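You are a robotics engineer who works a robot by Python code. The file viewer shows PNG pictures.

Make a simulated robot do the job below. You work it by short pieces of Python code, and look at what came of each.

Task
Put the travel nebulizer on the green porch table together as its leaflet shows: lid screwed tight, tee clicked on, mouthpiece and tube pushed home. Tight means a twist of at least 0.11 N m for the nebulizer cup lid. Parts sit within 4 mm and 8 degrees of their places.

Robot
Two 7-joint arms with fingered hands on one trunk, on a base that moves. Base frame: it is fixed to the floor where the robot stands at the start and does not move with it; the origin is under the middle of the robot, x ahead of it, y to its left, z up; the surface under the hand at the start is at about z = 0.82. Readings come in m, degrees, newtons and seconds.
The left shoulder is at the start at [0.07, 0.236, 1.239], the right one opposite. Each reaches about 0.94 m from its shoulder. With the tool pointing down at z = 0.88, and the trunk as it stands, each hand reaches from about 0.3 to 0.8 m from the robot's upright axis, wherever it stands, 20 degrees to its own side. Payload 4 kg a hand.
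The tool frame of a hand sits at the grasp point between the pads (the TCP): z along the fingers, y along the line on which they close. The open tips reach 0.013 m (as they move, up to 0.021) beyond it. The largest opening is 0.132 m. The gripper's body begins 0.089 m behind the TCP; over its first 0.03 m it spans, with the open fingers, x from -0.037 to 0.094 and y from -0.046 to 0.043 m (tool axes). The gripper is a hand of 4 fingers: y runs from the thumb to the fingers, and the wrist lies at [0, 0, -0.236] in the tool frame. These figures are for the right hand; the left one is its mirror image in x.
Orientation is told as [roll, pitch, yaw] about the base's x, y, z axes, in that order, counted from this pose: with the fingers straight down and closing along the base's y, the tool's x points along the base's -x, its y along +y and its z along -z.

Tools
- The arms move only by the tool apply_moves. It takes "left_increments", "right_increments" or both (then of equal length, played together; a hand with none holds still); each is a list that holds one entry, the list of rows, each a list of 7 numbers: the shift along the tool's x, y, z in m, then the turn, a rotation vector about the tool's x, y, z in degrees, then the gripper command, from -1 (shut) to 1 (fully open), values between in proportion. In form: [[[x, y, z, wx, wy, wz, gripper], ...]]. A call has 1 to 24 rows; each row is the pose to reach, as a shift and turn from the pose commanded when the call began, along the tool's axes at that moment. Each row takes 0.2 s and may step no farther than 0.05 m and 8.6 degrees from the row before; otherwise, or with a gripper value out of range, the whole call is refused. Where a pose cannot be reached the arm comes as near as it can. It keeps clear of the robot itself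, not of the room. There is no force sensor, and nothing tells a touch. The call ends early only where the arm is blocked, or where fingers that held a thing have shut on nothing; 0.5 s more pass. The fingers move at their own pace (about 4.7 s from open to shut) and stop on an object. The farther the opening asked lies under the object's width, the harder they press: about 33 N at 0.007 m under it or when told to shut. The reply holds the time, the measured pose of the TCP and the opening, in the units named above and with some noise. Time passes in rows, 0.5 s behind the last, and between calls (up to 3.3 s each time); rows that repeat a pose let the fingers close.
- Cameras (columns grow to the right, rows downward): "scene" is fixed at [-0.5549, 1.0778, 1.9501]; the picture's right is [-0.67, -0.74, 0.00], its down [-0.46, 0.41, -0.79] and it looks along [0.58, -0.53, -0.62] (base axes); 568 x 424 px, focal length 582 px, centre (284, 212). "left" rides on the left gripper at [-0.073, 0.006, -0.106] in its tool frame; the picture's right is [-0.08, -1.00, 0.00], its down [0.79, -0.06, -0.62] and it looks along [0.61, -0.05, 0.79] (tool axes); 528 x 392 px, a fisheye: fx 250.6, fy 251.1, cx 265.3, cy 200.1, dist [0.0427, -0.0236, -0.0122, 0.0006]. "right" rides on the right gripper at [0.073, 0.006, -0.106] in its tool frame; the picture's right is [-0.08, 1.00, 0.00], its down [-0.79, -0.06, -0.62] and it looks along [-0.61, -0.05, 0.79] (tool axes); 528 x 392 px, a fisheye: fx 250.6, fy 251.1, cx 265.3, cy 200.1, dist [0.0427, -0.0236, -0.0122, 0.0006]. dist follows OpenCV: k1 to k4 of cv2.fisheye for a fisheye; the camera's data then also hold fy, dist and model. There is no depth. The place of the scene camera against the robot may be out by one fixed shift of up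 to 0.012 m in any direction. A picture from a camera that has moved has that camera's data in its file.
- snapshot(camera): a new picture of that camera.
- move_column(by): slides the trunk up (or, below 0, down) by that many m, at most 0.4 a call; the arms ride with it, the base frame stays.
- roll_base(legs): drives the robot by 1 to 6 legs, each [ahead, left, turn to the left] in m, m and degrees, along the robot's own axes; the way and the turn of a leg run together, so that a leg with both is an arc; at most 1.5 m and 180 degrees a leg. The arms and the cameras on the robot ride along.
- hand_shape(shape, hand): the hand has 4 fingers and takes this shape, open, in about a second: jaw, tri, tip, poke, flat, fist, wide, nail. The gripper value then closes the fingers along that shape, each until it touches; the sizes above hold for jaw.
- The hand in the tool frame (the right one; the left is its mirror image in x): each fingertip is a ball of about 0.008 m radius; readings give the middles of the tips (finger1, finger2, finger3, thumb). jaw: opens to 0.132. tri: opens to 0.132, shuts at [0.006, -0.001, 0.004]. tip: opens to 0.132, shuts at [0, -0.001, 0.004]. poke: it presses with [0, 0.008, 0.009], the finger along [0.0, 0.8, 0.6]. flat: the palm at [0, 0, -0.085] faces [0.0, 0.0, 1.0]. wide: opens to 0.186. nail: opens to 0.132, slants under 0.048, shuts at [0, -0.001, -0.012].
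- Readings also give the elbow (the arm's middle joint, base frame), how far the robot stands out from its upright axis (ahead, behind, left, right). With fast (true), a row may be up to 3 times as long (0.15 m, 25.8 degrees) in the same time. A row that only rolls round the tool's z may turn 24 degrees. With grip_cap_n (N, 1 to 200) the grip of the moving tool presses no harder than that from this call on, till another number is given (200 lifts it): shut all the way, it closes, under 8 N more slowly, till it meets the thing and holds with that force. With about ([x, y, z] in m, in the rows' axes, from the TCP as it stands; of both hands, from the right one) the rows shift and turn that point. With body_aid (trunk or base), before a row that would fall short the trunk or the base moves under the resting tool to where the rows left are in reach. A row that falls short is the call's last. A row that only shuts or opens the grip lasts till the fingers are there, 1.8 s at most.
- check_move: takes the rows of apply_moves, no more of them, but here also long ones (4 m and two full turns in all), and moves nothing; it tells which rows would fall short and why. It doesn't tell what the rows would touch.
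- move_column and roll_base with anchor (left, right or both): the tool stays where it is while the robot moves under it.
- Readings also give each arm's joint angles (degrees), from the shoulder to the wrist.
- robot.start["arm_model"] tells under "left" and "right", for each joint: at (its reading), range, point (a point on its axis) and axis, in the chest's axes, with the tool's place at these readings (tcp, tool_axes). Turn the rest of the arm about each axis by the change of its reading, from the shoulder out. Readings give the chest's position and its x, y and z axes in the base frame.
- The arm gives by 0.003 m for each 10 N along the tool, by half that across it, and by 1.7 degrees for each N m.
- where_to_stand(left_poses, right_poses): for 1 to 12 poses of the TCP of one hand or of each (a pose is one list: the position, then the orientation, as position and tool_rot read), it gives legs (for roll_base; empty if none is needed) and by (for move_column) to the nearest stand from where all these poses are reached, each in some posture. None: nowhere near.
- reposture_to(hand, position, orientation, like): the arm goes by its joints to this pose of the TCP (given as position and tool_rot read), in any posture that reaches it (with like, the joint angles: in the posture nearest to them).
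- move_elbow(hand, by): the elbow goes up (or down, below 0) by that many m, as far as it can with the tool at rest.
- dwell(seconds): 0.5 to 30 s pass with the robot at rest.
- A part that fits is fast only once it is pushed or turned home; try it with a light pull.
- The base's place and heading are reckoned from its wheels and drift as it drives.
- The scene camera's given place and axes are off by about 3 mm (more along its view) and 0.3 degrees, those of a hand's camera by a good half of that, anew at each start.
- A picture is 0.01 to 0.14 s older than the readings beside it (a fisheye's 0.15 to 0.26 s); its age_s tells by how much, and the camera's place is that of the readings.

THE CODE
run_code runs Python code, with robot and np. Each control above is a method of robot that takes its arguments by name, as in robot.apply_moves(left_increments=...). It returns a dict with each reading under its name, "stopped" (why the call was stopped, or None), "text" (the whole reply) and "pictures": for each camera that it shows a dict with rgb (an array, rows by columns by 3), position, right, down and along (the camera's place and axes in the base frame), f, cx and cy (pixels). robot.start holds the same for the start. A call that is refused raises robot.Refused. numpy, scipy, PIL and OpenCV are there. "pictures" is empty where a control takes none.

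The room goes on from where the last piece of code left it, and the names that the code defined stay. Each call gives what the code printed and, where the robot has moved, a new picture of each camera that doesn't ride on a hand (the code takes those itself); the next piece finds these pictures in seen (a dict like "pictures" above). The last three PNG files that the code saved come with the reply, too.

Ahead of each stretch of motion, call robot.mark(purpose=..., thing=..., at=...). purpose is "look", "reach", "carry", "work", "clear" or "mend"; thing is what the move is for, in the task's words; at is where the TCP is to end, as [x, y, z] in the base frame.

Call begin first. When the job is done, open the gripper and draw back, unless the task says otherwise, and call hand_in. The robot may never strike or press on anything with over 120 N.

Request:
begin()

```text
The code runs in /workdir/runs/start0.
time_s: 0.0
left_position: [0.4195, 0.4054, 1.149]
left_tool_rot: [-0.1, 0.2, 0.0]
left_gripper_width: 0.1319
left_shape: jaw
left_fingertips: [[-0.0232, 0.0741, 0.0055], [-0.0005, 0.0736, 0.0055], [0.0234, 0.0738, 0.005], [0.0007, -0.0761, 0.005]]
left_joint angles: [-5.4, 136.5, 13.4, 115.2, -70.3, 42.9, -138.9]
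left_elbow: [0.1233, 0.4684, 1.4895]
right_position: [0.5374, -0.0147, 1.1546]
right_tool_rot: [0.0, 0.0, -0.1]
right_gripper_width: 0.1318
right_shape: jaw
right_fingertips: [[0.0234, 0.0733, 0.0051], [0.0003, 0.0735, 0.0055], [-0.0234, 0.0742, 0.0049], [-0.0001, -0.0745, 0.0038]]
right_joint angles: [129.7, 6.2, -109.6, 80.2, -83.7, 41.1, 69.3]
right_elbow: [0.3466, -0.2447, 1.4535]
trunk travel left (down, up): [-0.718, 0.222]
robot x, y, heading: [-0.0002, -0.0006, 0.2]
stands out: [0.589, 0.288, 0.555, 0.316]
chest position: [0.0039, 0.0025, 1.2395]
chest axes: [[1.0, 0.0, -0.0031], [0.0, 1.0, -0.0015], [0.0031, 0.0015, 1.0]]
at 0 s; pictures: scene
```

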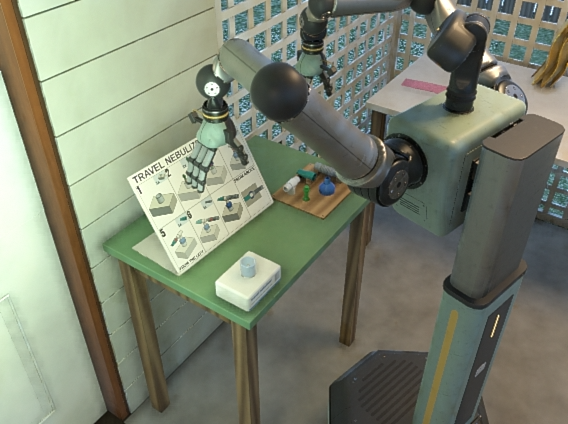

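```python
from PIL import Image
import cv2, json
print(robot.start.keys())
P={}
for c in ['scene','left','right']:
    r=robot.snapshot(camera=c)
    p=r['pictures'][c]; P[c]=p
    print({k:v for k,v in p.items() if k!='rgb'})
    Image.fromarray(p['rgb']).resize((p['rgb'].shape[1]*2,p['rgb'].shape[0]*2),Image.LANCZOS).save(f'{c}.png')
print(robot.start['arm_model'])
print(r['text'])
print([m for m in dir(robot) if not m.startswith('_')])
```

```text
dict_keys(['stopped', 'text', 'time_s', 'left_position', 'left_tool_rot', 'left_gripper_width', 'left_shape', 'left_fingertips', 'left_joint angles', 'left_elbow', 'right_position', 'right_tool_rot', 'right_gripper_width', 'right_shape', 'right_fingertips', 'right_joint angles', 'right_elbow', 'trunk travel left (down, up)', 'robot x, y, heading', 'stands out', 'chest position', 'chest axes', 'pictures', 'arm_model'])
{'position': array([-0.5549,  1.0778,  1.9501]), 'right': array([-0.671 , -0.7415,  0.    ]), 'down': array([-0.4585,  0.4149, -0.7859]), 'along': array([ 0.5827, -0.5273, -0.6184]), 'f': 582.5, 'cx': 284.0, 'cy': 212.0, 'age_s': 0.112}
{'position': array([0.4931, 0.4101, 1.2553]), 'right': array([ 7.78e-02, -9.97e-01,  5.00e-04]), 'down': array([-0.7843, -0.0609,  0.6175]), 'along': array([-0.6156, -0.0484, -0.7866]), 'f': 250.6, 'cx': 265.3, 'cy': 200.1, 'fy': 251.1, 'dist': array([ 0.0427, -0.0236, -0.0122,  0.0006]), 'model': 'fisheye', 'age_s': 0.171}
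{'position': array([ 0.4634, -0.01  ,  1.26  ]), 'right': array([ 7.910e-02,  9.969e-01, -5.000e-04]), 'down': array([ 0.7848, -0.0619,  0.6167]), 'along': array([ 0.6147, -0.0491, -0.7872]), 'f': 250.6, 'cx': 265.3, 'cy': 200.1, 'fy': 251.1, 'dist': array([ 0.0427, -0.0236, -0.0122,  0.0006]), 'model': 'fisheye', 'age_s': 0.223}
{'left': {'at': [-5.41, 136.46, 13.4, 115.16, -70.25, 42.88, -138.92], 'range': [[-66.0, 170.0], [-23.0, 147.0], [-147.0, 147.0], [2.0, 144.0], [-84.0, 84.0], [-115.0, 115.0], [-172.0, 172.0]], 'point': [[0.0662, 0.1605, 0.0007], [0.0662, 0.2337, 0.0008], [0.0731, 0.3054, 0.0761], [0.12, 0.4674, 0.2541], [0.3765, 0.3601, 0.2072], [0.4119, 0.4005, 0.15], [0.4122, 0.4006, 0.095]], 'axis': [[0.0, -1.0, -0.0015], [0.9958, 0.0001, -0.0913], [-0.0661, -0.6879, -0.7228], [0.1696, 0.7061, -0.6875], [-0.4779, -0.5511, -0.684], [-0.7539, 0.657, -0.0026], [-0.0052, -0.0019, 1.0]], 'slides': [False, False, False, False, False, False, False], 'tcp': [0.4131, 0.4009, -0.0864], 'tool_axes': [[-1.0, -0.0001, -0.0052], [-0.0001, 1.0, 0.0019], [0.0052, 0.0019, -1.0]]}, 'right': {'at': [129.73, 6.22, -109.59, 80.16, -83.67, 41.1, 69.33], 'range': [[-66.0, 170.0], [-23.0, 147.0], [-147.0, 147.0], [2.0, 144.0], [-84.0, 84.0], [-115.0, 115.0], [-172.0, 172.0]], 'point': [[0.0662, -0.1641, 0.0002], [0.0662, -0.2373, 0.0001], [0.1457, -0.2487, 0.0666], [0.3403, -0.2458, 0.2156], [0.4798, -0.0008, 0.2143], [0.5284, -0.0189, 0.1554], [0.5287, -0.0188, 0.1004]], 'axis': [[0.0, -1.0, -0.0015], [0.6415, 0.0011, -0.7671], [0.7626, -0.1092, 0.6376], [-0.5765, 0.3322, 0.7465], [0.7013, -0.2677, 0.6607], [0.3532, 0.9355, 0.0041], [0.0056, 0.0023, -1.0]], 'slides': [False, False, False, False, False, False, False], 'tcp': [0.5297, -0.0184, -0.0809], 'tool_axes': [[-1.0, 0.0003,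 -0.0056], [0.0003, 1.0, 0.0023], [0.0056, 0.0023, -1.0]]}}
taken
['Refused', 'start']
at 0 s; pictures: scene.png, left.png, right.png
```

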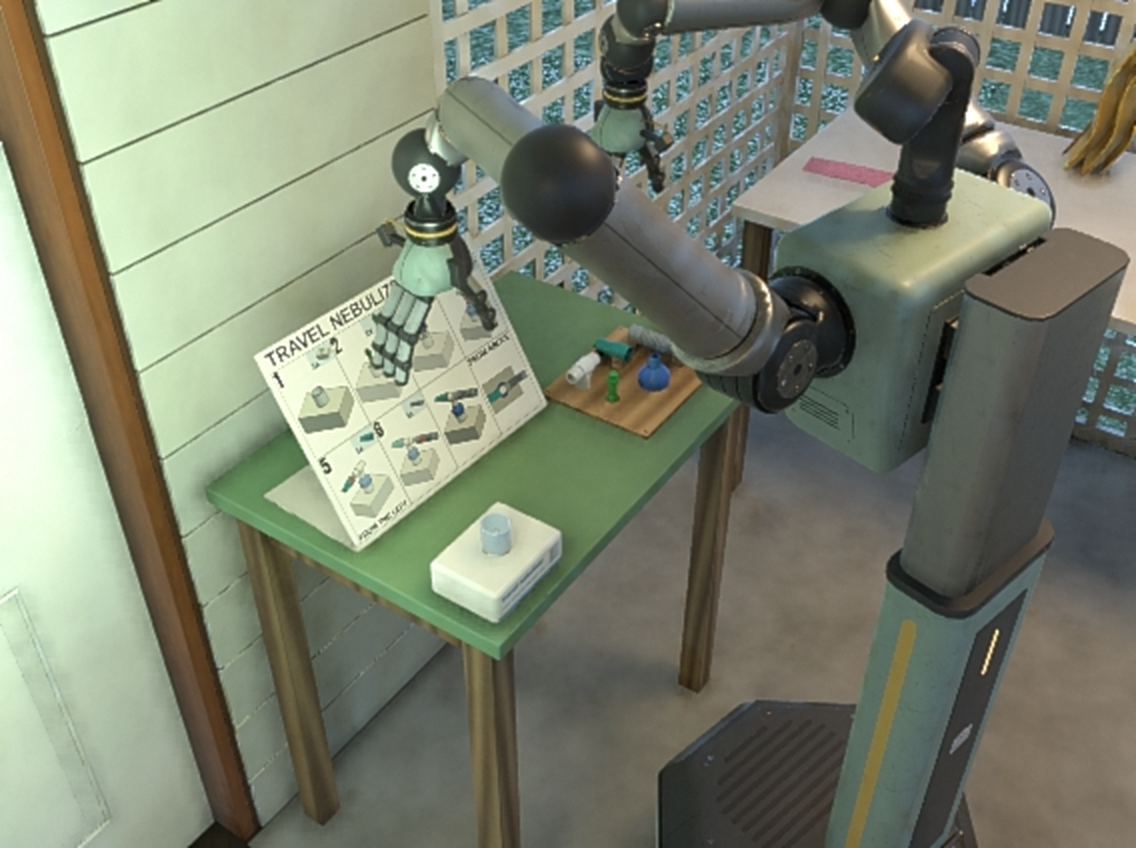

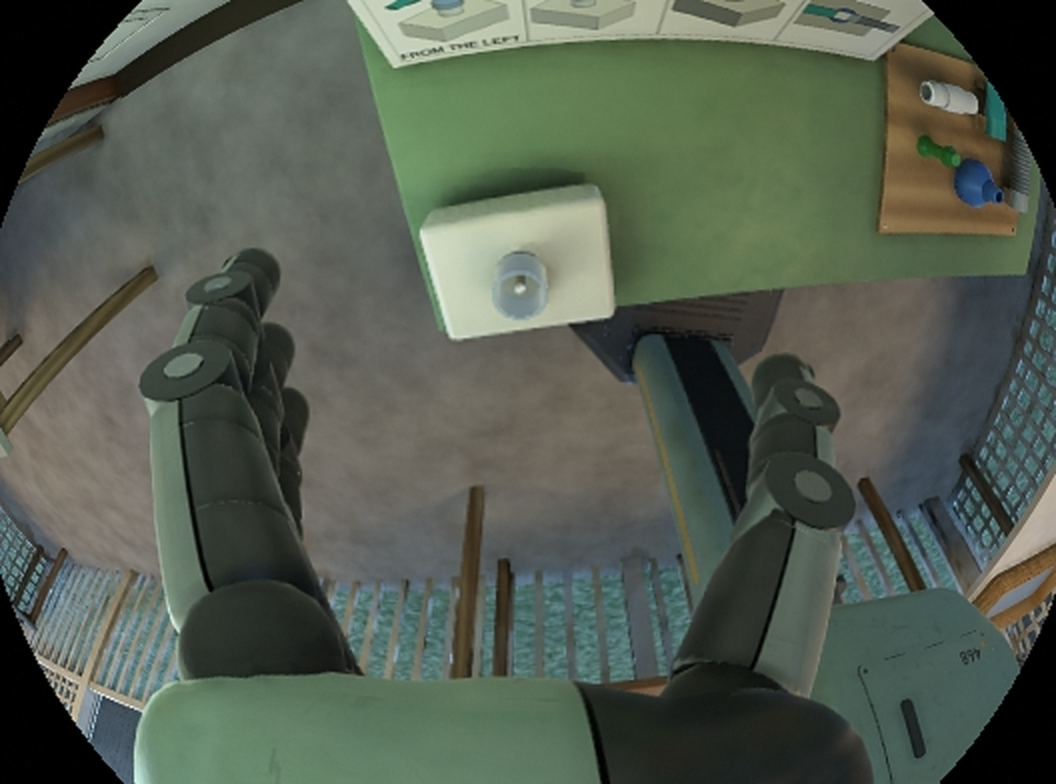

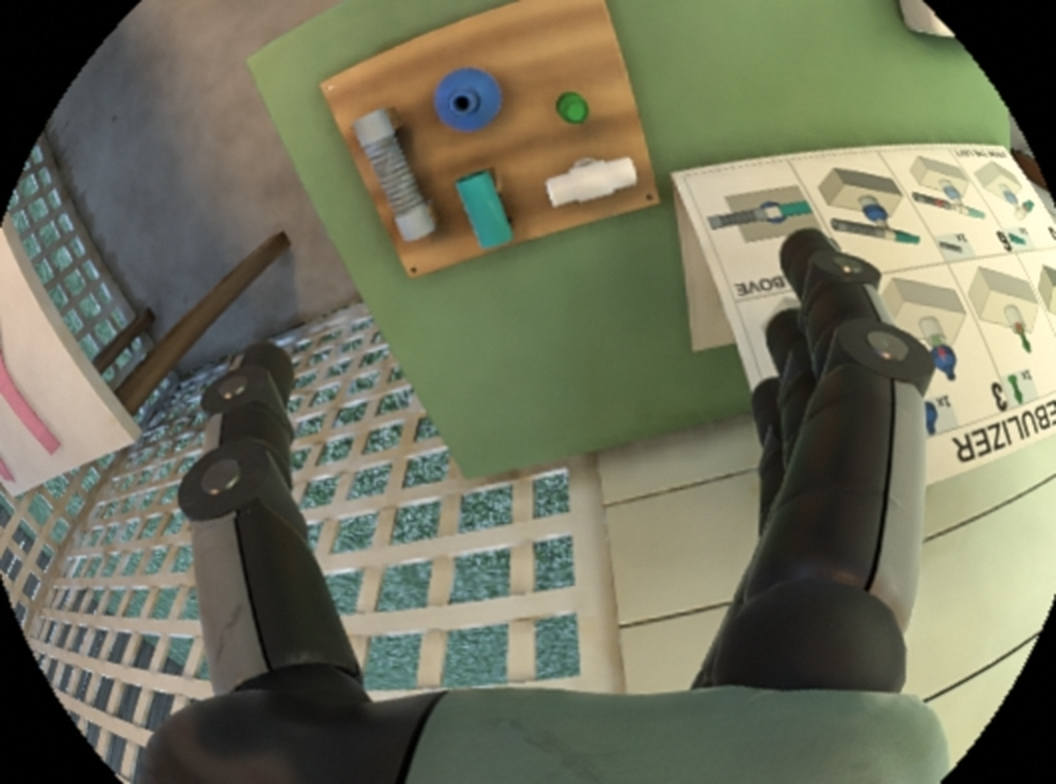

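```python
from scipy.spatial.transform import Rotation as Rot
def snap(c,n=6):
    ps=[robot.snapshot(camera=c)['pictures'][c] for i in range(n)]
    p=dict(ps[-1]); p['rgb']=np.mean([q['rgb'].astype(float) for q in ps],0).round().astype(np.uint8)
    for k in ['position','right','down','along']: p[k]=np.mean([q[k] for q in ps],0)
    return p
def camR(p):
    M=np.array([p['right'],p['down'],p['along']]).T
    u,s,vt=np.linalg.svd(M); return u@vt
def proj(p,X):
    X=np.asarray(X,float); d=(X-p['position'])@camR(p)
    if 'dist' in p:
        r=np.hypot(d[...,0],d[...,1]); th=np.arctan2(r,d[...,2]); k=p['dist']
        td=th*(1+k[0]*th**2+k[1]*th**4+k[2]*th**6+k[3]*th**8); s=td/np.maximum(r,1e-12)
        return np.stack([p['cx']+p['f']*d[...,0]*s,p['cy']+p['fy']*d[...,1]*s],-1)
    return np.stack([p['cx']+p['f']*d[...,0]/d[...,2],p['cy']+p['f']*d[...,1]/d[...,2]],-1)
def ray(p,uv):
    u,v=uv
    if 'dist' in p:
        x=(u-p['cx'])/p['f']; y=(v-p['cy'])/p['fy']; td=np.hypot(x,y); k=p['dist']; th=td
        for i in range(30):
            f=th*(1+k[0]*th**2+k[1]*th**4+k[2]*th**6+k[3]*th**8)-td
            th-=f/(1+3*k[0]*th**2+5*k[1]*th**4+7*k[2]*th**6+9*k[3]*th**8)
        d=np.array([np.sin(th)*x/td,np.sin(th)*y/td,np.cos(th)])
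    else:
        d=np.array([(u-p['cx'])/p['f'],(v-p['cy'])/p['f'],1]); d/=np.linalg.norm(d)
    return camR(p)@d
def onz(p,uv,z):
    d=ray(p,uv); return p['position']+d*(z-p['position'][2])/d[2]
def tri(*obs):
    A=np.zeros((3,3));b=np.zeros(3)
    for p,uv in obs:
        d=ray(p,uv); M=np.eye(3)-np.outer(d,d); A+=M; b+=M@p['position']
    X=np.linalg.solve(A,b)
    return X,[np.round(proj(p,X)-np.array(uv),1) for p,uv in obs]
def crop(p,x0,y0,x1,y1,s,name=None,grid=True):
    im=Image.fromarray(p['rgb'][y0:y1,x0:x1]).resize(((x1-x0)*s,(y1-y0)*s),Image.BICUBIC)
    a=np.array(im)
    if grid:
        st=10 if s>=5 else 20
        for x in range((x0//st+1)*st,x1,st):
            X=int((x-x0+0.5)*s); cv2.line(a,(X,0),(X,8),(255,0,0),1); cv2.putText(a,str(x),(X-12,20),0,0.35,(255,0,0),1)
        for y in range((y0//st+1)*st,y1,st):
            Y=int((y-y0+0.5)*s); cv2.line(a,(0,Y),(8,Y),(255,0,0),1); cv2.putText(a,str(y),(10,Y+4),0,0.35,(255,0,0),1)
    if name: Image.fromarray(a).save(name)
    return a
S0=snap('scene',12);L0=snap('left',12);R0=snap('right',12)
crop(S0,120,125,285,285,7,'a.png')
a=crop(R0,330,60,528,250,6,grid=False); Image.fromarray(a[::-1,::-1]).save('b.png')
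crop(S0,265,150,365,225,11,'c.png')
```

```text
at 0 s; pictures: a.png, b.png, c.png
```

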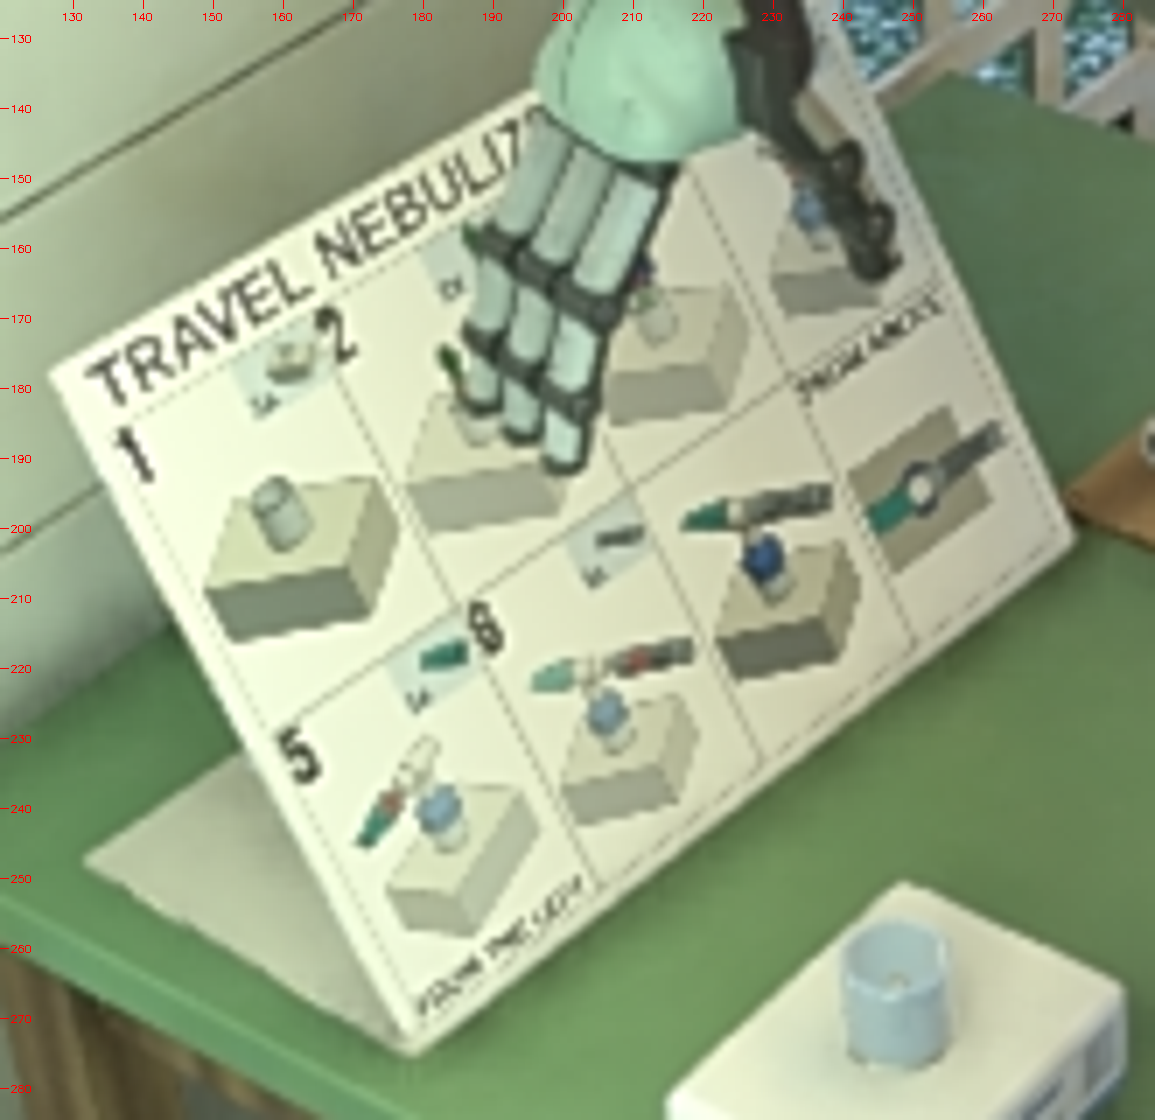

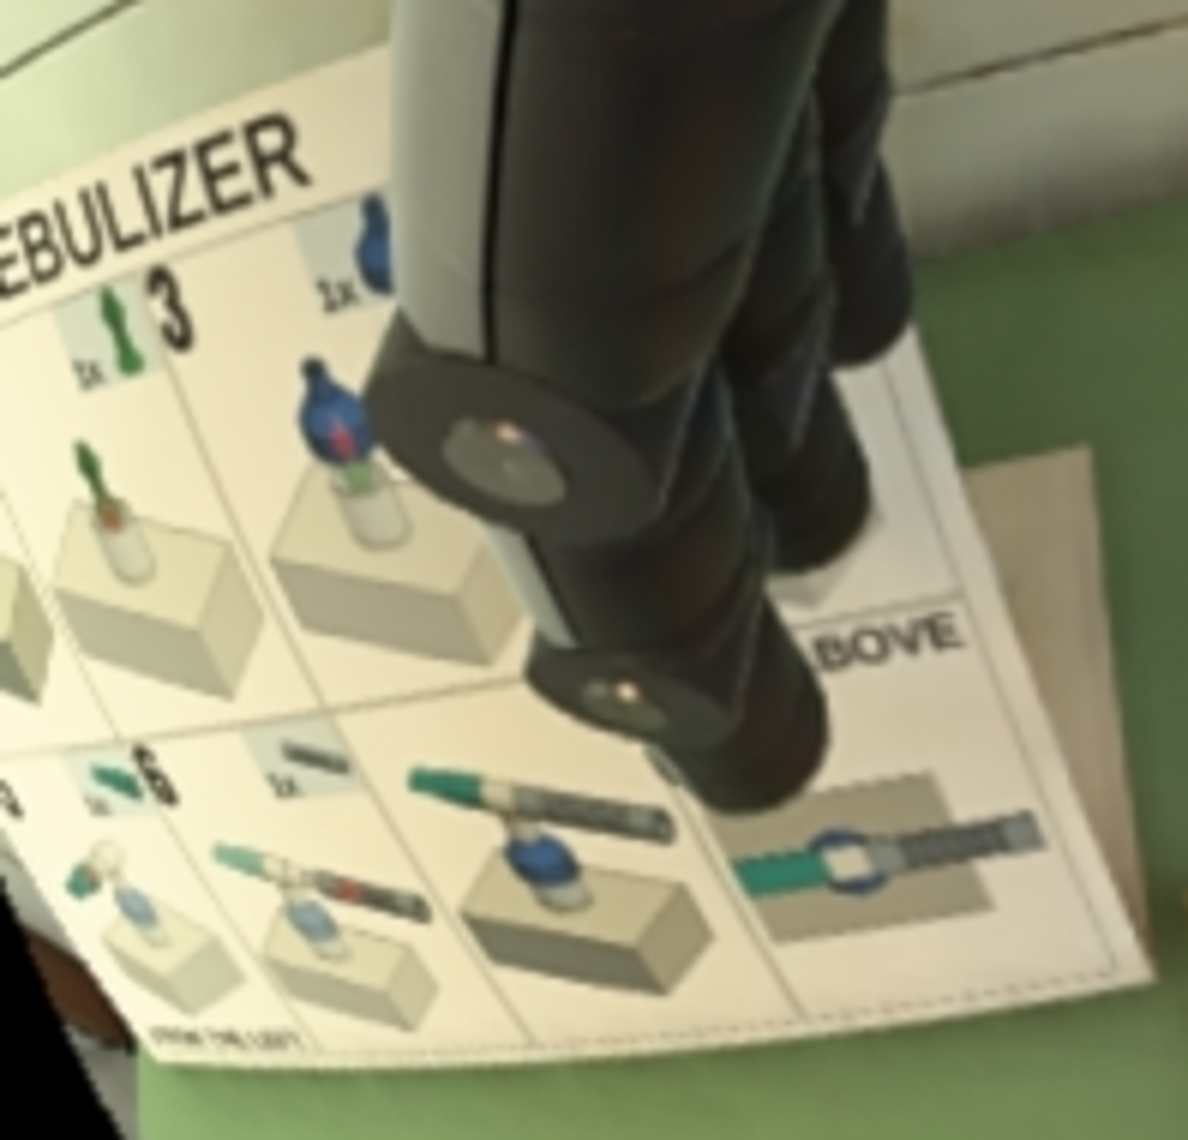

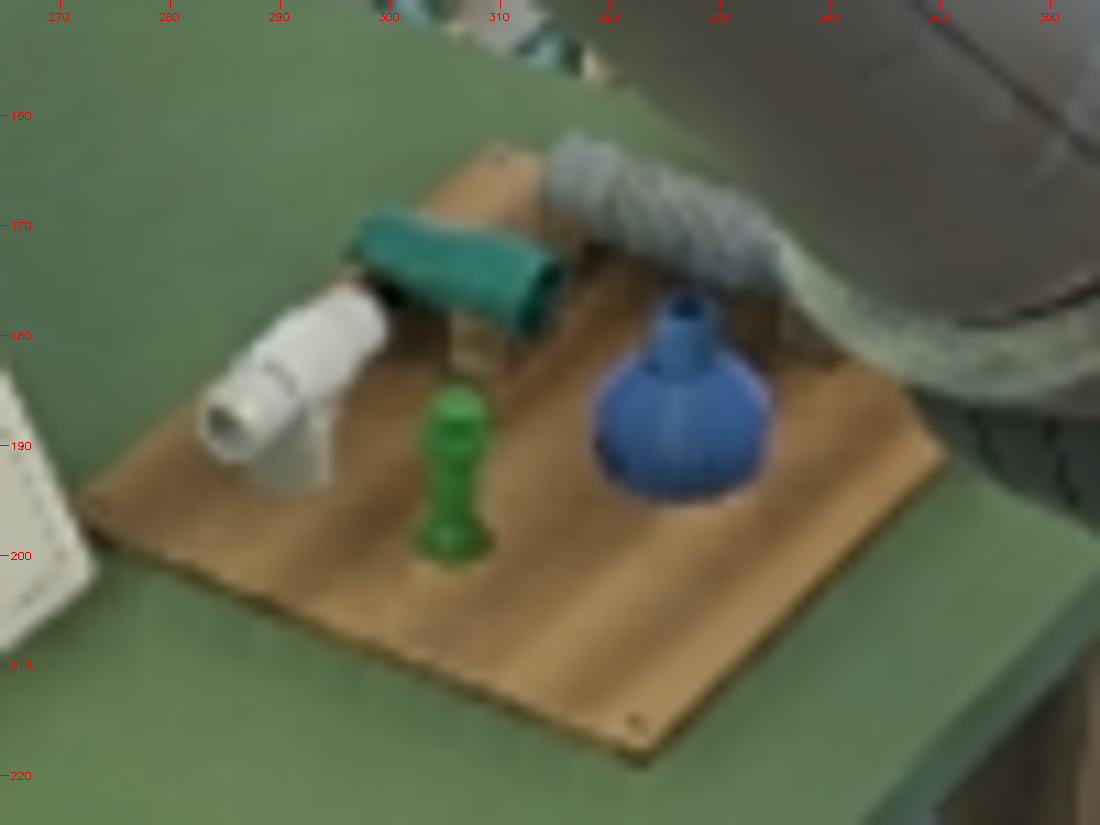

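```python
crop(R0,150,0,340,150,6,'a.png')
crop(L0,200,80,320,180,9,'b.png')
crop(L0,425,10,528,145,8,'c.png')
```

```text
at 0 s; pictures: a.png, b.png, c.png
```

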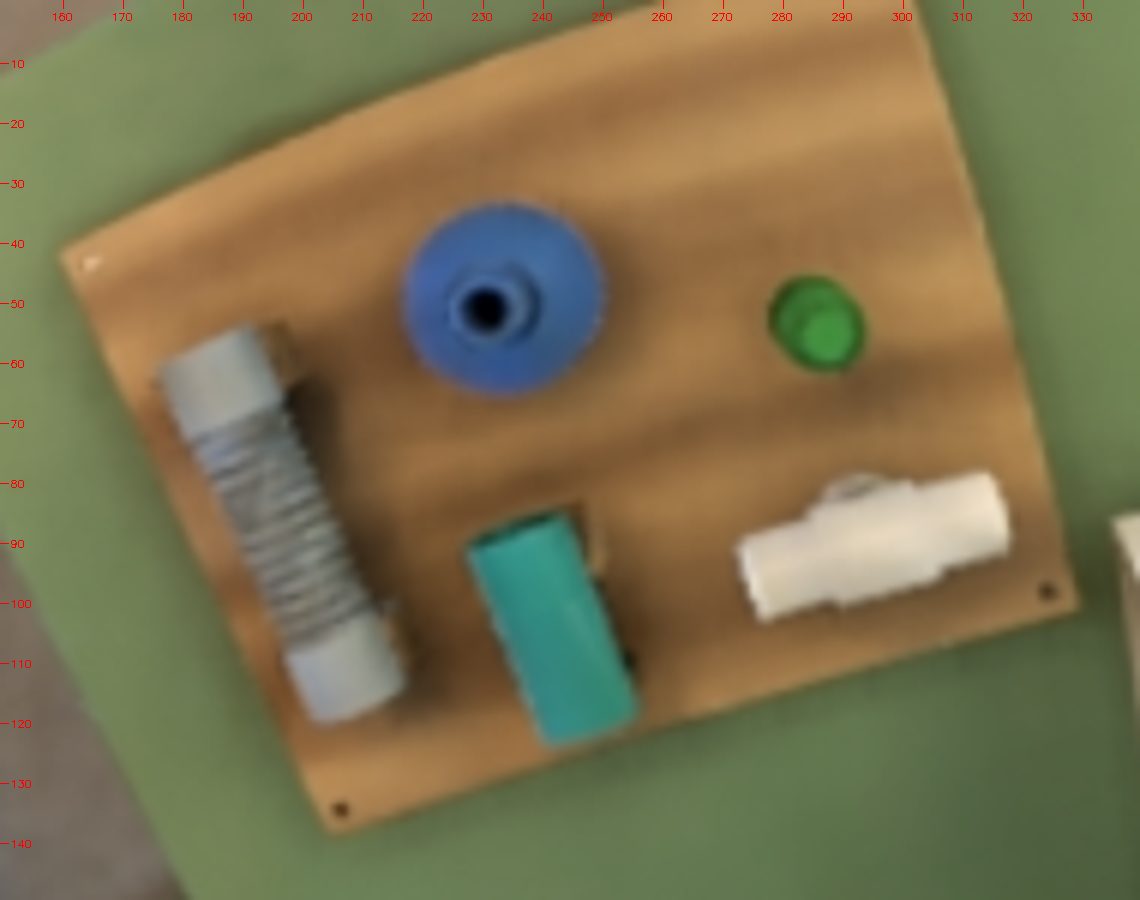

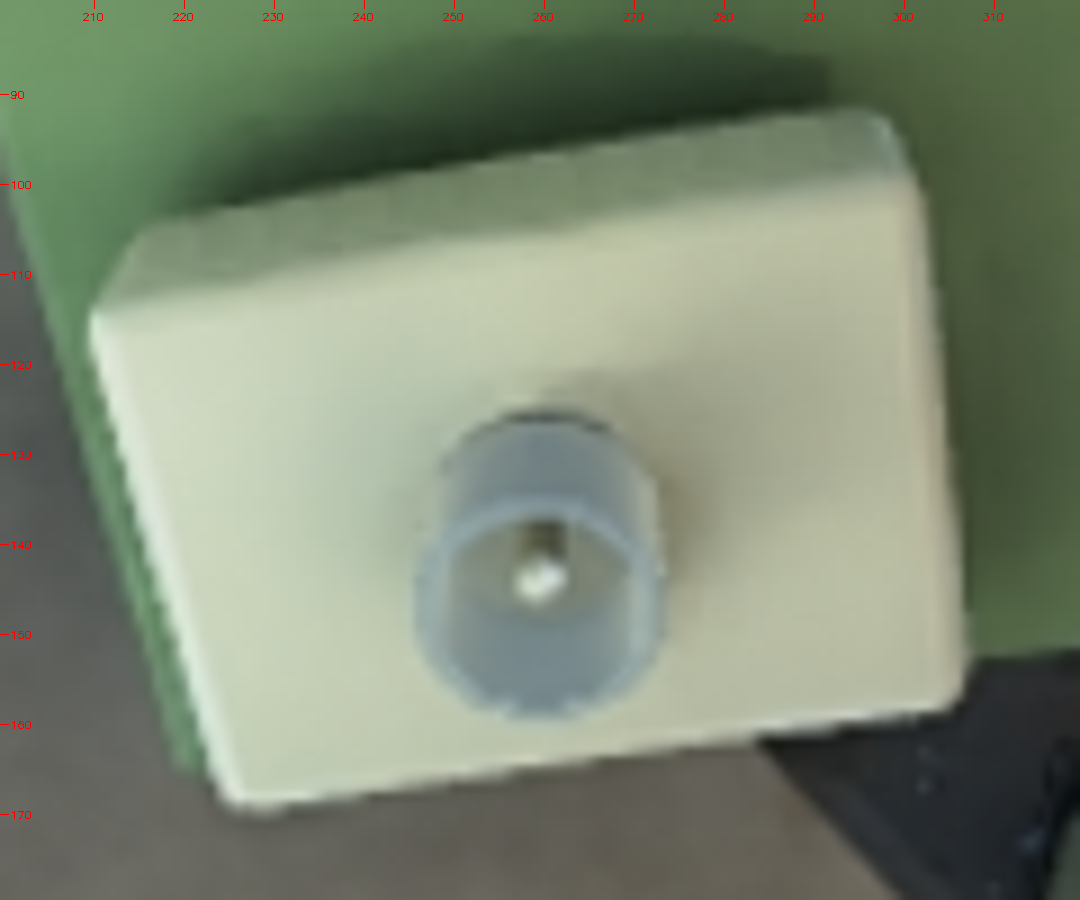

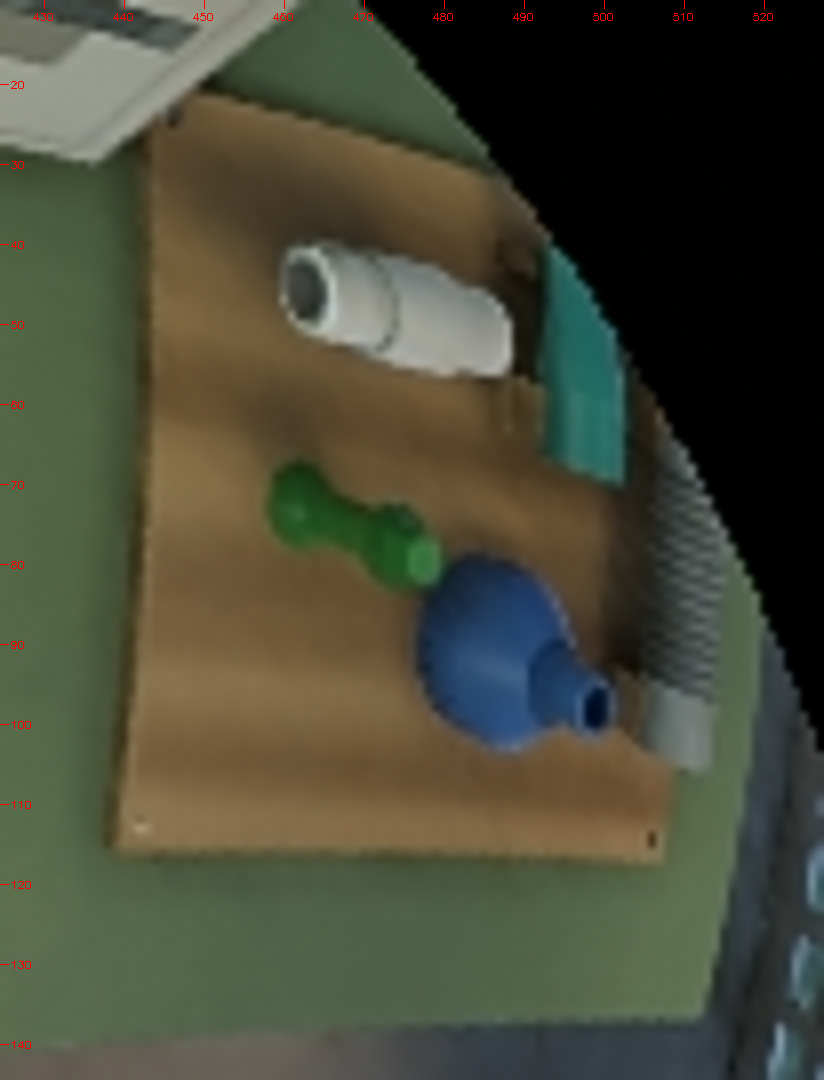

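```python
np.set_printoptions(precision=4,suppress=True,linewidth=160)
F={'screw_tee':[(R0,(324.1,98.2)),(L0,(446.3,23.8)),(S0,(273.3,195.2))],
'screw_tube':[(R0,(164.8,43.3)),(L0,(506,114.3))],
'screw_nl':[(L0,(442,112.7)),(S0,(322.3,215.1))],
'screw_far':[(R0,(206.3,134.5)),(S0,(310,163.8))],
'lidtop':[(R0,(230.8,51.2)),(L0,(498.8,98)),(S0,(327,177.5))],
'baftop':[(R0,(287.5,55.3)),(L0,(477.3,79.6)),(S0,(306.2,186.3))],
'cuptop':[(L0,(259.6,147)),(S0,(247.5,260.5))],
'teeL':[(R0,(316,84.8)),(L0,(462.8,45.8)),(S0,(285,188.3))],
'leafR':[(R0,(335.5,86)),(L0,(436.3,29.8)),(S0,(273.3,201.7))],
'leafL':[(L0,(197,33.5)),(S0,(178.3,275.3))],
}
for k,o in F.items():
    print(k,*tri(*o))
    if len(o)==3: print('    hands only',*tri(*o[:2]))
crop(S0,205,240,295,320,11,'a.png')
def ortho(p,c,half,z,res=0.0003,name=None):
    # up=+x, left=+y
    n=int(2*half/res); g=(np.arange(n)-n/2+0.5)*res
    X=np.stack([np.tile(c[0]-g[:,None],(1,n)),np.tile(c[1]-g[None,:],(n,1)),np.full((n,n),z)],-1)
    uv=proj(p,X).astype(np.float32); a=cv2.remap(p['rgb'],uv[...,0],uv[...,1],cv2.INTER_CUBIC)
    st=0.02 if half>0.06 else 0.01
    for x in np.arange(np.ceil((c[0]-half)/st)*st,c[0]+half,st):
        Y=int((c[0]-x)/res+n/2); cv2.line(a,(0,Y),(10,Y),(255,0,0),1); cv2.putText(a,'%.2f'%x,(12,Y+4),0,0.4,(255,0,0),1)
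    for y in np.arange(np.ceil((c[1]-half)/st)*st,c[1]+half,st):
        Xp=int((c[1]-y)/res+n/2); cv2.line(a,(Xp,0),(Xp,10),(255,0,0),1); cv2.putText(a,'%.2f'%y,(Xp-15,22),0,0.4,(255,0,0),1)
    if name: Image.fromarray(a).save(name)
    return a
ortho(R0,(0.5,-0.05),0.15,0.85,name='b.png')
```

```text
screw_tee [0.5879 0.0862 0.8261] [array([1.3, 2. ]), array([0.4, 0.3]), array([0.9, 0.7])]
    hands only [0.5871 0.0847 0.822 ] [array([-0.,  1.]), array([-0.3,  0.7])]
screw_tube [ 0.4604 -0.1804  0.8213] [array([0.2, 1.6]), array([-0.3,  1. ])]
screw_nl [0.4093 0.0466 0.83  ] [array([0.4, 0.2]), array([-0.2,  0.2])]
screw_far [ 0.6411 -0.1327  0.826 ] [array([1.8, 1.6]), array([1.3, 0.2])]
lidtop [ 0.4914 -0.0593  0.8789] [array([1.9, 2. ]), array([0.4, 0.6]), array([0.9, 0.4])]
    hands only [ 0.4903 -0.0623  0.8746] [array([0.1, 1.3]), array([-0.3,  0.8])]
baftop [0.5044 0.021  0.8758] [array([1.5, 1.8]), array([0.3, 0.3]), array([0.9, 0.4])]
    hands only [0.5034 0.0191 0.8727] [array([-0.,  1.]), array([-0.3,  0.7])]
cuptop [0.329  0.4055 0.9198] [array([0.1, 0. ]), array([-0.,  0.])]
teeL [0.555  0.0651 0.8614] [array([1.4, 2. ]), array([0.4, 0.3]), array([0.9, 0.6])]
    hands only [0.5541 0.0635 0.8578] [array([-0.,  1.]), array([-0.3,  0.7])]
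leafR [0.566  0.1064 0.8234] [array([0.9, 1.8]), array([0.1, 0.4]), array([0.7, 0.5])]
    hands only [0.5653 0.1053 0.8207] [array([-0. ,  1.1]), array([-0.3,  0.8])]
leafL [0.4878 0.5211 0.8268] [array([-1.3, -0.9]), array([1. , 0.1])]
at 0 s; pictures: a.png, b.png
```

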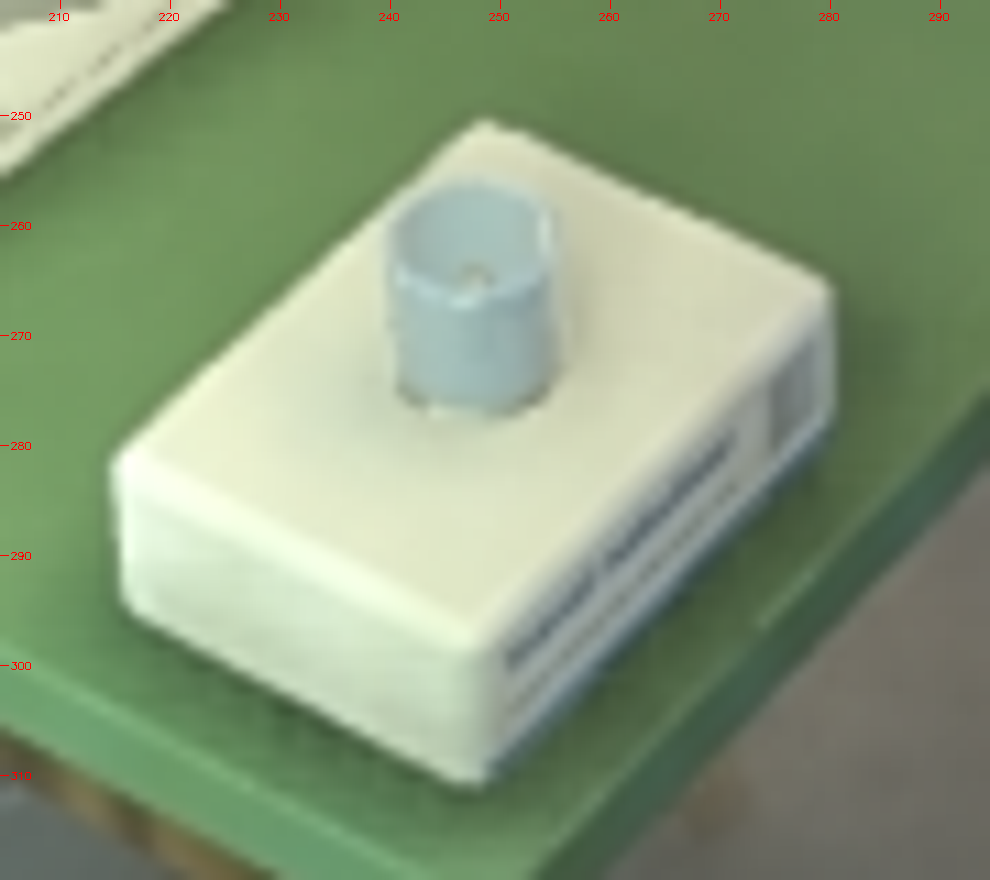

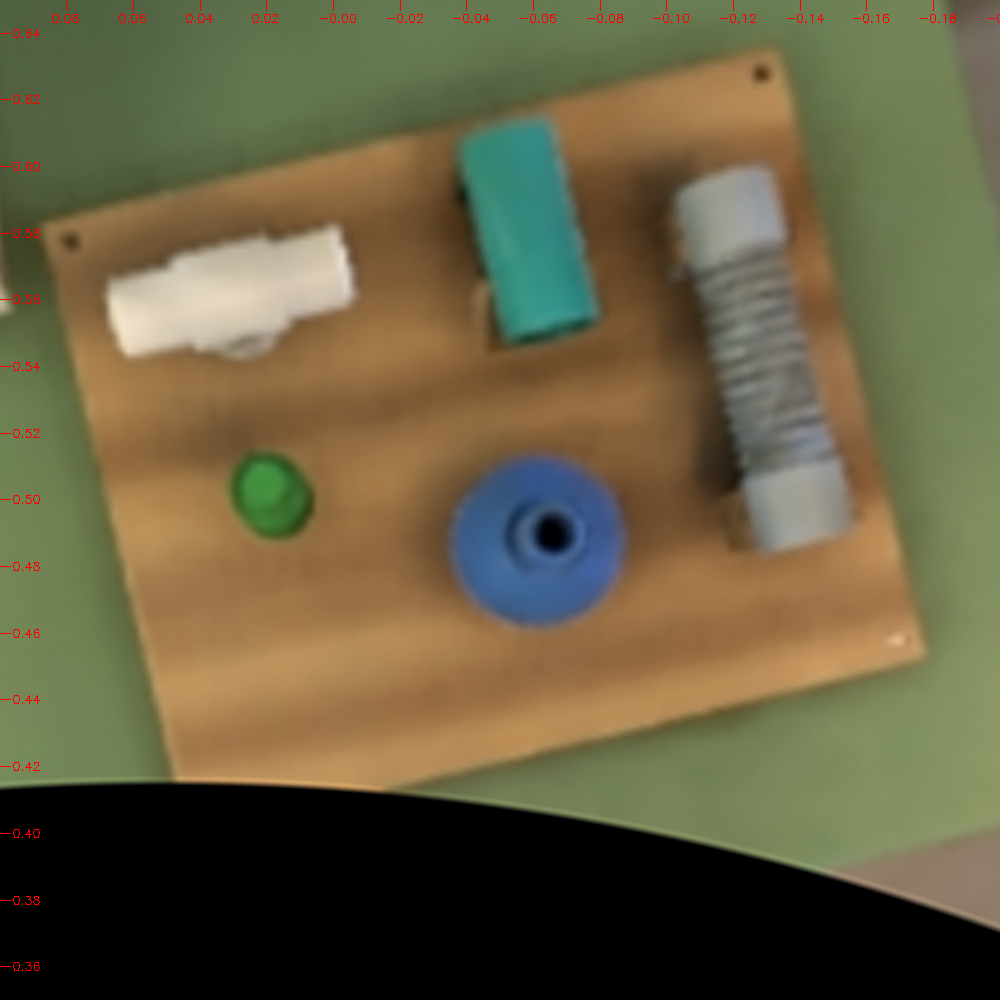

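```python
from scipy.optimize import least_squares
AM=robot.start['arm_model']
R00=np.diag([-1.,1,-1])
def rpy2R(r): return Rot.from_euler('xyz',r,degrees=True).as_matrix()@R00
def R2rpy(R): return Rot.from_matrix(R@R00.T).as_euler('xyz',degrees=True)
def Rz(a): return Rot.from_euler('z',a,degrees=True).as_matrix()
def Rx(a): return Rot.from_euler('x',a,degrees=True).as_matrix()
def Ry(a): return Rot.from_euler('y',a,degrees=True).as_matrix()
def fk(h,q):
    m=AM[h]; R=np.eye(3); t=np.zeros(3); pts=[]
    for i in range(7):
        p=np.array(m['point'][i]); a=np.array(m['axis'][i]); a=a/np.linalg.norm(a)
        pts.append(R@p+t)
        Ri=Rot.from_rotvec(a*np.radians(q[i]-m['at'][i])).as_matrix()
        t=t+R@(p-Ri@p); R=R@Ri
    return R@np.array(m['tcp'])+t, R@np.array(m['tool_axes']).T, np.array(pts)
def ik(h,p,R,base,q0,dz=0):
    Rb=Rz(base[2]); c=np.array([base[0],base[1],0])+Rb@np.array([0.004,0.002,1.2395+dz])
    pl=Rb.T@(np.array(p)-c); Rl=Rb.T@R; rg=np.array(AM[h]['range']); mid=rg.mean(1); hw=(rg[:,1]-rg[:,0])/2
    def f(q):
        a,B,_=fk(h,q); return np.r_[(a-pl)*1000,Rot.from_matrix(B@Rl.T).as_rotvec()*300,((q-mid)/hw)[:6]**3*0.5]
    s=least_squares(f,np.clip(q0,rg[:,0]+.1,rg[:,1]-.1),bounds=(rg[:,0],rg[:,1]))
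    return s.x.round(0),round(np.linalg.norm(s.fun[:6]),1),(Rb@fk(h,s.x)[2][3]+c).round(2)
r=robot.snapshot(camera='right'); print(r.keys())
print(np.std([robot.snapshot(camera='right')['pictures']['right']['position'] for i in range(6)],0))
# table, box, base
for n,uv,z in [('table FL',(249,323),.825),('table BL',(103,245),.825),('legFR foot',(346,345),0),('legBL foot',(160,411),0),('base c1',(329,386),.2),('base c2',(372,351),.2),('base c1',(329,386),.3),('base c2',(372,351),.3)]:
    print(n,onz(S0,uv,z))
print('rail',onz(L0,(200,291),0),onz(L0,(30,290),0),onz(L0,(330,286),0),'post',onz(L0,(76,136),0),onz(L0,(238,245),0),onz(L0,(252,282),0),onz(L0,(432,241),0))
print('box',tri((L0,(209.5,114.3)),(S0,(214.5,281.3))),tri((L0,(301.8,99.8)),(S0,(248.7,250.3))),tri((L0,(307.5,158)),(S0,(280.5,265.5))),tri((L0,(224.3,170.2)),(S0,(247.5,298))),sep='\n')
print('base',tri((L0,(312,190)),(S0,(329,420))))
ortho(L0,(0.33,0.405),0.12,0.872,name='a.png')
ortho(L0,(0.0,0.3),1.2,0.0,res=0.0025,name='b.png')
```

```text
dict_keys(['stopped', 'text', 'taken', 'pictures'])
[0. 0. 0.]
table FL [0.2297 0.4865 0.825 ]
table BL [0.7439 0.6138 0.825 ]
legFR foot [ 0.439  -0.1724  0.    ]
legBL foot [0.6961 0.5771 0.    ]
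base c1 [0.2532 0.1328 0.2   ]
base c2 [ 0.2528 -0.0955  0.2   ]
base c1 [0.207  0.1868 0.3   ]
base c2 [ 0.2066 -0.0285  0.3   ]
rail [-1.6534  0.8772  0.    ] [-2.7677  4.231   0.    ] [-1.4648 -0.3541  0.    ] post [-0.0651  1.5782  0.    ] [-0.9322  0.5042  0.    ] [-1.4253  0.3792  0.    ] [-0.8299 -1.1604  0.    ]
box
(array([0.3617, 0.4891, 0.8764]), [array([-0.8, -0.5]), array([ 0.6, -0.1])])
(array([0.3951, 0.3475, 0.8768]), [array([-0.7, -0.4]), array([ 0.4, -0.2])])
(array([0.2934, 0.3218, 0.8745]), [array([-0.4, -0.3]), array([ 0.3, -0.2])])
(array([0.2588, 0.4647, 0.8773]), [array([-0.1, -0.1]), array([ 0.1, -0. ])])
base (array([0.0236, 0.2922, 0.5318]), [array([-23.4, -10.6]), array([ 24.5, -20.8])])
at 0 s; pictures: a.png, b.png
```

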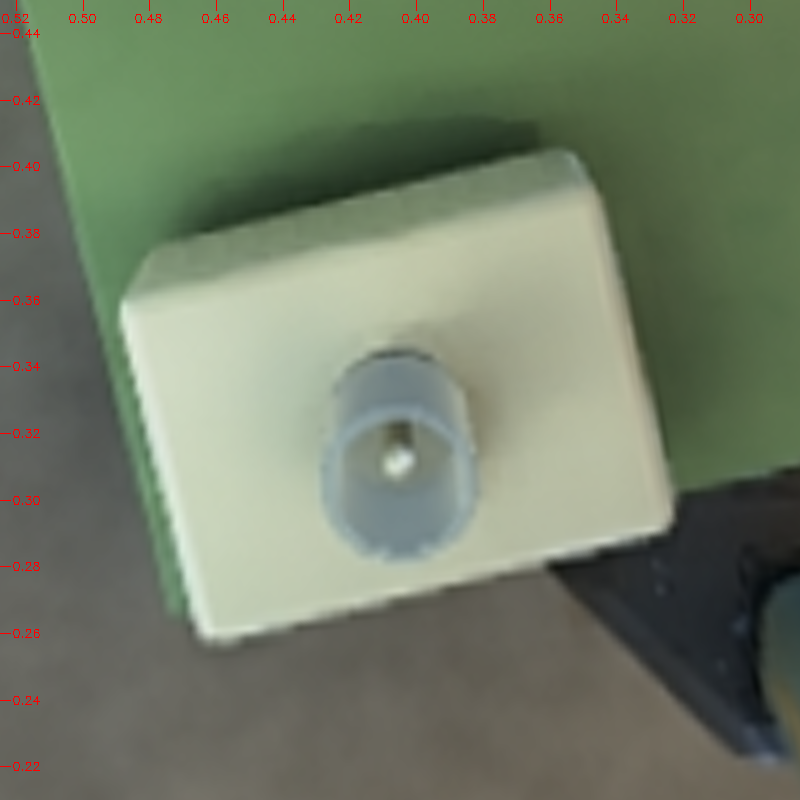

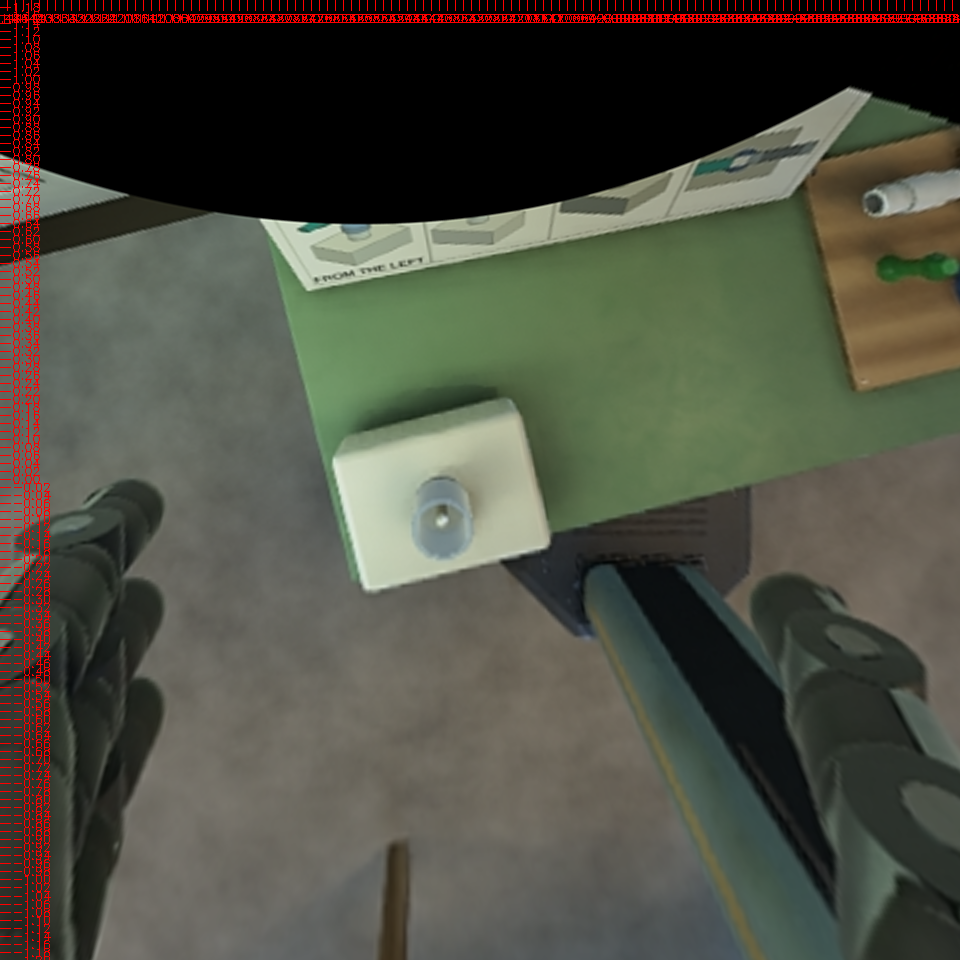

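```python
A=13.7; ex=Rz(A)[:,0]; ey=Rz(A)[:,1]; ez=np.array([0,0,1.])
cup=np.array([0.328,0.4055,0.92])
def down(psi): return Rz(psi)@R00
def leftR(t,A):
    t=np.radians(t); z=np.array([0,-np.cos(t),-np.sin(t)]); x=np.array([0,-np.sin(t),np.cos(t)])
    return Rz(A)@np.array([x,np.cross(z,x),z]).T
qL=robot.start['left_joint angles']; qR=robot.start['right_joint angles']
for base,dz in [((-0.1,0.2,13.7),0),((-0.12,0.28,13.7),0),((-0.12,0.3,0),0),((-0.12,0.38,0),0),((-0.12,0.3,0),0.1),((-0.12,0.3,0),-0.1)]:
    print(base,dz)
    pl=cup+ey*0.05; pl[2]=0.853
    print('  L',*ik('left',pl,leftR(35,A),base,qL,dz))
    print('  L',*ik('left',pl,leftR(35,A),base,[30,60,0,90,0,0,0],dz))
    for n,p,psi in [('baf',(0.504,0.02,0.87),A),('tee',(0.561,0.03,0.86),A+90),('mp',(0.58,-0.058,0.86),A),('tube',(0.543,-0.13,0.86),A),('cup',cup+ez*0.02,A),('cup hi',cup+ez*0.1,A+90),('mp',cup+ez*0.07+ey*0.08,A+90),('tube',cup+ez*0.07-ey*0.09,A-90)]:
        print('  ',n,*ik('right',p,down(psi),base,qR,dz))
```

```text
(-0.1, 0.2, 13.7) 0
  L [-66. 146.   2. 108.  34.  26. -18.] 20.2 [0.13 0.7  1.33]
  L [ 51.  63. -74. 103. -43.  26. -54.] 0.0 [-0.01  0.77  1.13]
   baf [ 103.   47. -121.   94.  -68.    7.   47.] 0.0 [ 0.33 -0.18  1.28]
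   tee [  99.   39. -120.   77.  -68.   12.  -51.] 0.0 [ 0.35 -0.13  1.27]
   mp [  98.   45. -120.   71.  -69.   13.   26.] 0.0 [ 0.33 -0.17  1.26]
   tube [  99.   58. -119.   78.  -71.    9.   21.] 0.0 [ 0.29 -0.23  1.26]
   cup [ 112.   -7. -115.   90.  -62.   22.   98.] 0.0 [0.32 0.14 1.36]
   cup hi [ 124.   -7. -114.   91.  -61.   33.    9.] 0.0 [0.29 0.12 1.42]
   mp [ 118.  -20. -115.   74.  -63.   35.    7.] 0.0 [0.26 0.2  1.38]
   tube [104.  10. -97.  95. -84.  16. 172.] 24.0 [0.36 0.04 1.32]
(-0.12, 0.28, 13.7) 0
  L [-66. 147.  14. 114.  23.  17. -17.] 38.7 [0.12 0.77 1.33]
  L [ 51.  55. -73. 105. -42.  16. -48.] 0.0 [0.   0.83 1.11]
   baf [ 102.   54. -120.   88.  -70.    8.   34.] 0.0 [ 0.28 -0.14  1.27]
   tee [  98.   44. -120.   71.  -69.   14.  -63.] 0.0 [ 0.32 -0.09  1.26]
   mp [  96.   47. -120.   58.  -70.   17.   13.] 0.0 [ 0.31 -0.1   1.25]
   tube [  97.   59. -118.   64.  -72.   13.    6.] 0.0 [ 0.27 -0.16  1.25]
   cup [ 114.    5. -117.  102.  -61.   18.   96.] 0.0 [0.32 0.14 1.37]
   cup hi [ 125.    6. -116.  103.  -61.   29.    7.] 0.0 [0.29 0.13 1.43]
   mp [ 119.   -7. -114.   91.  -61.   29.    9.] 0.0 [0.28 0.21 1.4 ]
   tube [105.  24. -98. 108. -84.  14. 172.] 11.5 [0.34 0.03 1.32]
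(-0.12, 0.3, 0) 0
  L [-66. 138.   1. 118.  33.  13. -21.] 8.9 [0.2  0.77 1.32]
  L [ 26.  70. -53. 116. -35.  13. -46.] 0.0 [0.03 0.85 1.12]
   baf [ 100.   31. -122.   73.  -67.   16.   29.] 0.0 [ 0.26 -0.09  1.28]
   tee [  95.   19. -124.   49.  -68.   24.  -71.] 0.0 [ 0.29 -0.03  1.25]
   mp [  92.   17. -136.   31.  -65.   39.    9.] 0.0 [ 0.29 -0.02  1.23]
   tube [  93.   31. -125.   41.  -69.   26.    1.] 0.0 [ 0.26 -0.09  1.24]
   cup [ 113.   -8. -114.   92.  -62.   22.   87.] 0.0 [0.27 0.14 1.36]
   cup hi [ 124.   -7. -113.   93.  -61.   32.   -2.] 0.0 [0.24 0.14 1.42]
   mp [ 119.  -20. -112.   81.  -62.   32.   -0.] 0.0 [0.23 0.21 1.39]
   tube [ 120.    6. -115.  102.  -62.   25.  172.] 0.0 [0.26 0.06 1.4 ]
(-0.12, 0.38, 0) 0
  L [-66. 147.   8. 123.  31.   2. -15.] 28.3 [0.23 0.8  1.33]
  L [ 30.  60. -56. 119. -37.   1. -43.] 0.0 [0.06 0.9  1.08]
   baf [  99.   38. -122.   68.  -69.   16.   18.] 0.0 [ 0.24 -0.05  1.27]
   tee [  94.   24. -125.   43.  -69.   26.  -81.] 0.0 [0.28 0.03 1.24]
   mp [  89.   18. -147.   20.  -59.   51.    4.] 4.5 [0.28 0.05 1.21]
   tube [  91.   27. -147.   27.  -58.   49.   -0.] 0.0 [0.27 0.   1.22]
   cup [ 114.    4. -116.  104.  -61.   18.   86.] 0.0 [0.27 0.15 1.37]
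   cup hi [ 125.    5. -114.  105.  -61.   29.   -4.] 0.0 [0.24 0.14 1.43]
   mp [ 121.   -7. -112.   97.  -61.   27.    1.] 0.0 [0.25 0.21 1.4 ]
   tube [ 122.   17. -119.  111.  -62.   22.  167.] 0.0 [0.25 0.07 1.41]
(-0.12, 0.3, 0) 0.1
  L [ 21.  61. -57. 102. -33.  14. -59.] 0.0 [0.03 0.83 1.17]
  L [ 21.  61. -57. 102. -33.  14. -59.] 0.0 [0.03 0.83 1.17]
   baf [  85.   29. -113.   62.  -65.    7.   22.] 0.0 [ 0.26 -0.08  1.3 ]
   tee [  81.   13. -121.   31.  -64.   23.  -77.] 0.0 [0.29 0.01 1.27]
   mp [  79.   11. -147.   17.  -49.   48.   18.] 2.4 [0.28 0.02 1.25]
   tube [  81.   23. -132.   26.  -58.   35.    3.] 0.0 [ 0.27 -0.05  1.27]
   cup [  97.   -9. -115.   85.  -64.    9.   81.] 0.0 [0.29 0.15 1.37]
   cup hi [ 110.   -8. -114.   91.  -62.   19.   -4.] 0.0 [0.27 0.14 1.44]
   mp [ 103.  -21. -113.   76.  -66.   18.   -5.] 0.0 [0.26 0.22 1.4 ]
   tube [ 106.    4. -117.   99.  -62.   13.  170.] 0.0 [0.29 0.07 1.43]
(-0.12, 0.3, 0) -0.1
  L [-47. 118.  11. 127.   3.  18. -22.] 0.0 [0.09 0.84 1.23]
  L [ 36.  78. -50. 126. -39.  15. -33.] 0.0 [0.02 0.87 1.07]
   baf [ 114.   30. -129.   77.  -69.   26.   31.] 0.0 [ 0.24 -0.09  1.25]
   tee [ 108.   19. -132.   56.  -70.   34.  -67.] 0.0 [ 0.28 -0.03  1.23]
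   mp [ 105.   18. -141.   39.  -69.   44.    9.] 0.0 [ 0.28 -0.02  1.2 ]
   tube [ 107.   31. -135.   48.  -73.   35.    3.] 0.0 [ 0.25 -0.09  1.21]
   cup [ 127.   -7. -112.   93.  -61.   35.   88.] 0.0 [0.23 0.14 1.33]
   cup hi [ 137.   -7. -113.   90.  -61.   47.   -4.] 0.0 [0.19 0.14 1.38]
   mp [ 134.  -19. -112.   79.  -59.   47.   -0.] 0.0 [0.19 0.21 1.35]
   tube [ 133.    5. -116.  100.  -62.   39.  171.] 0.0 [0.21 0.06 1.37]
at 0 s; pictures: none, as the robot has not moved
```

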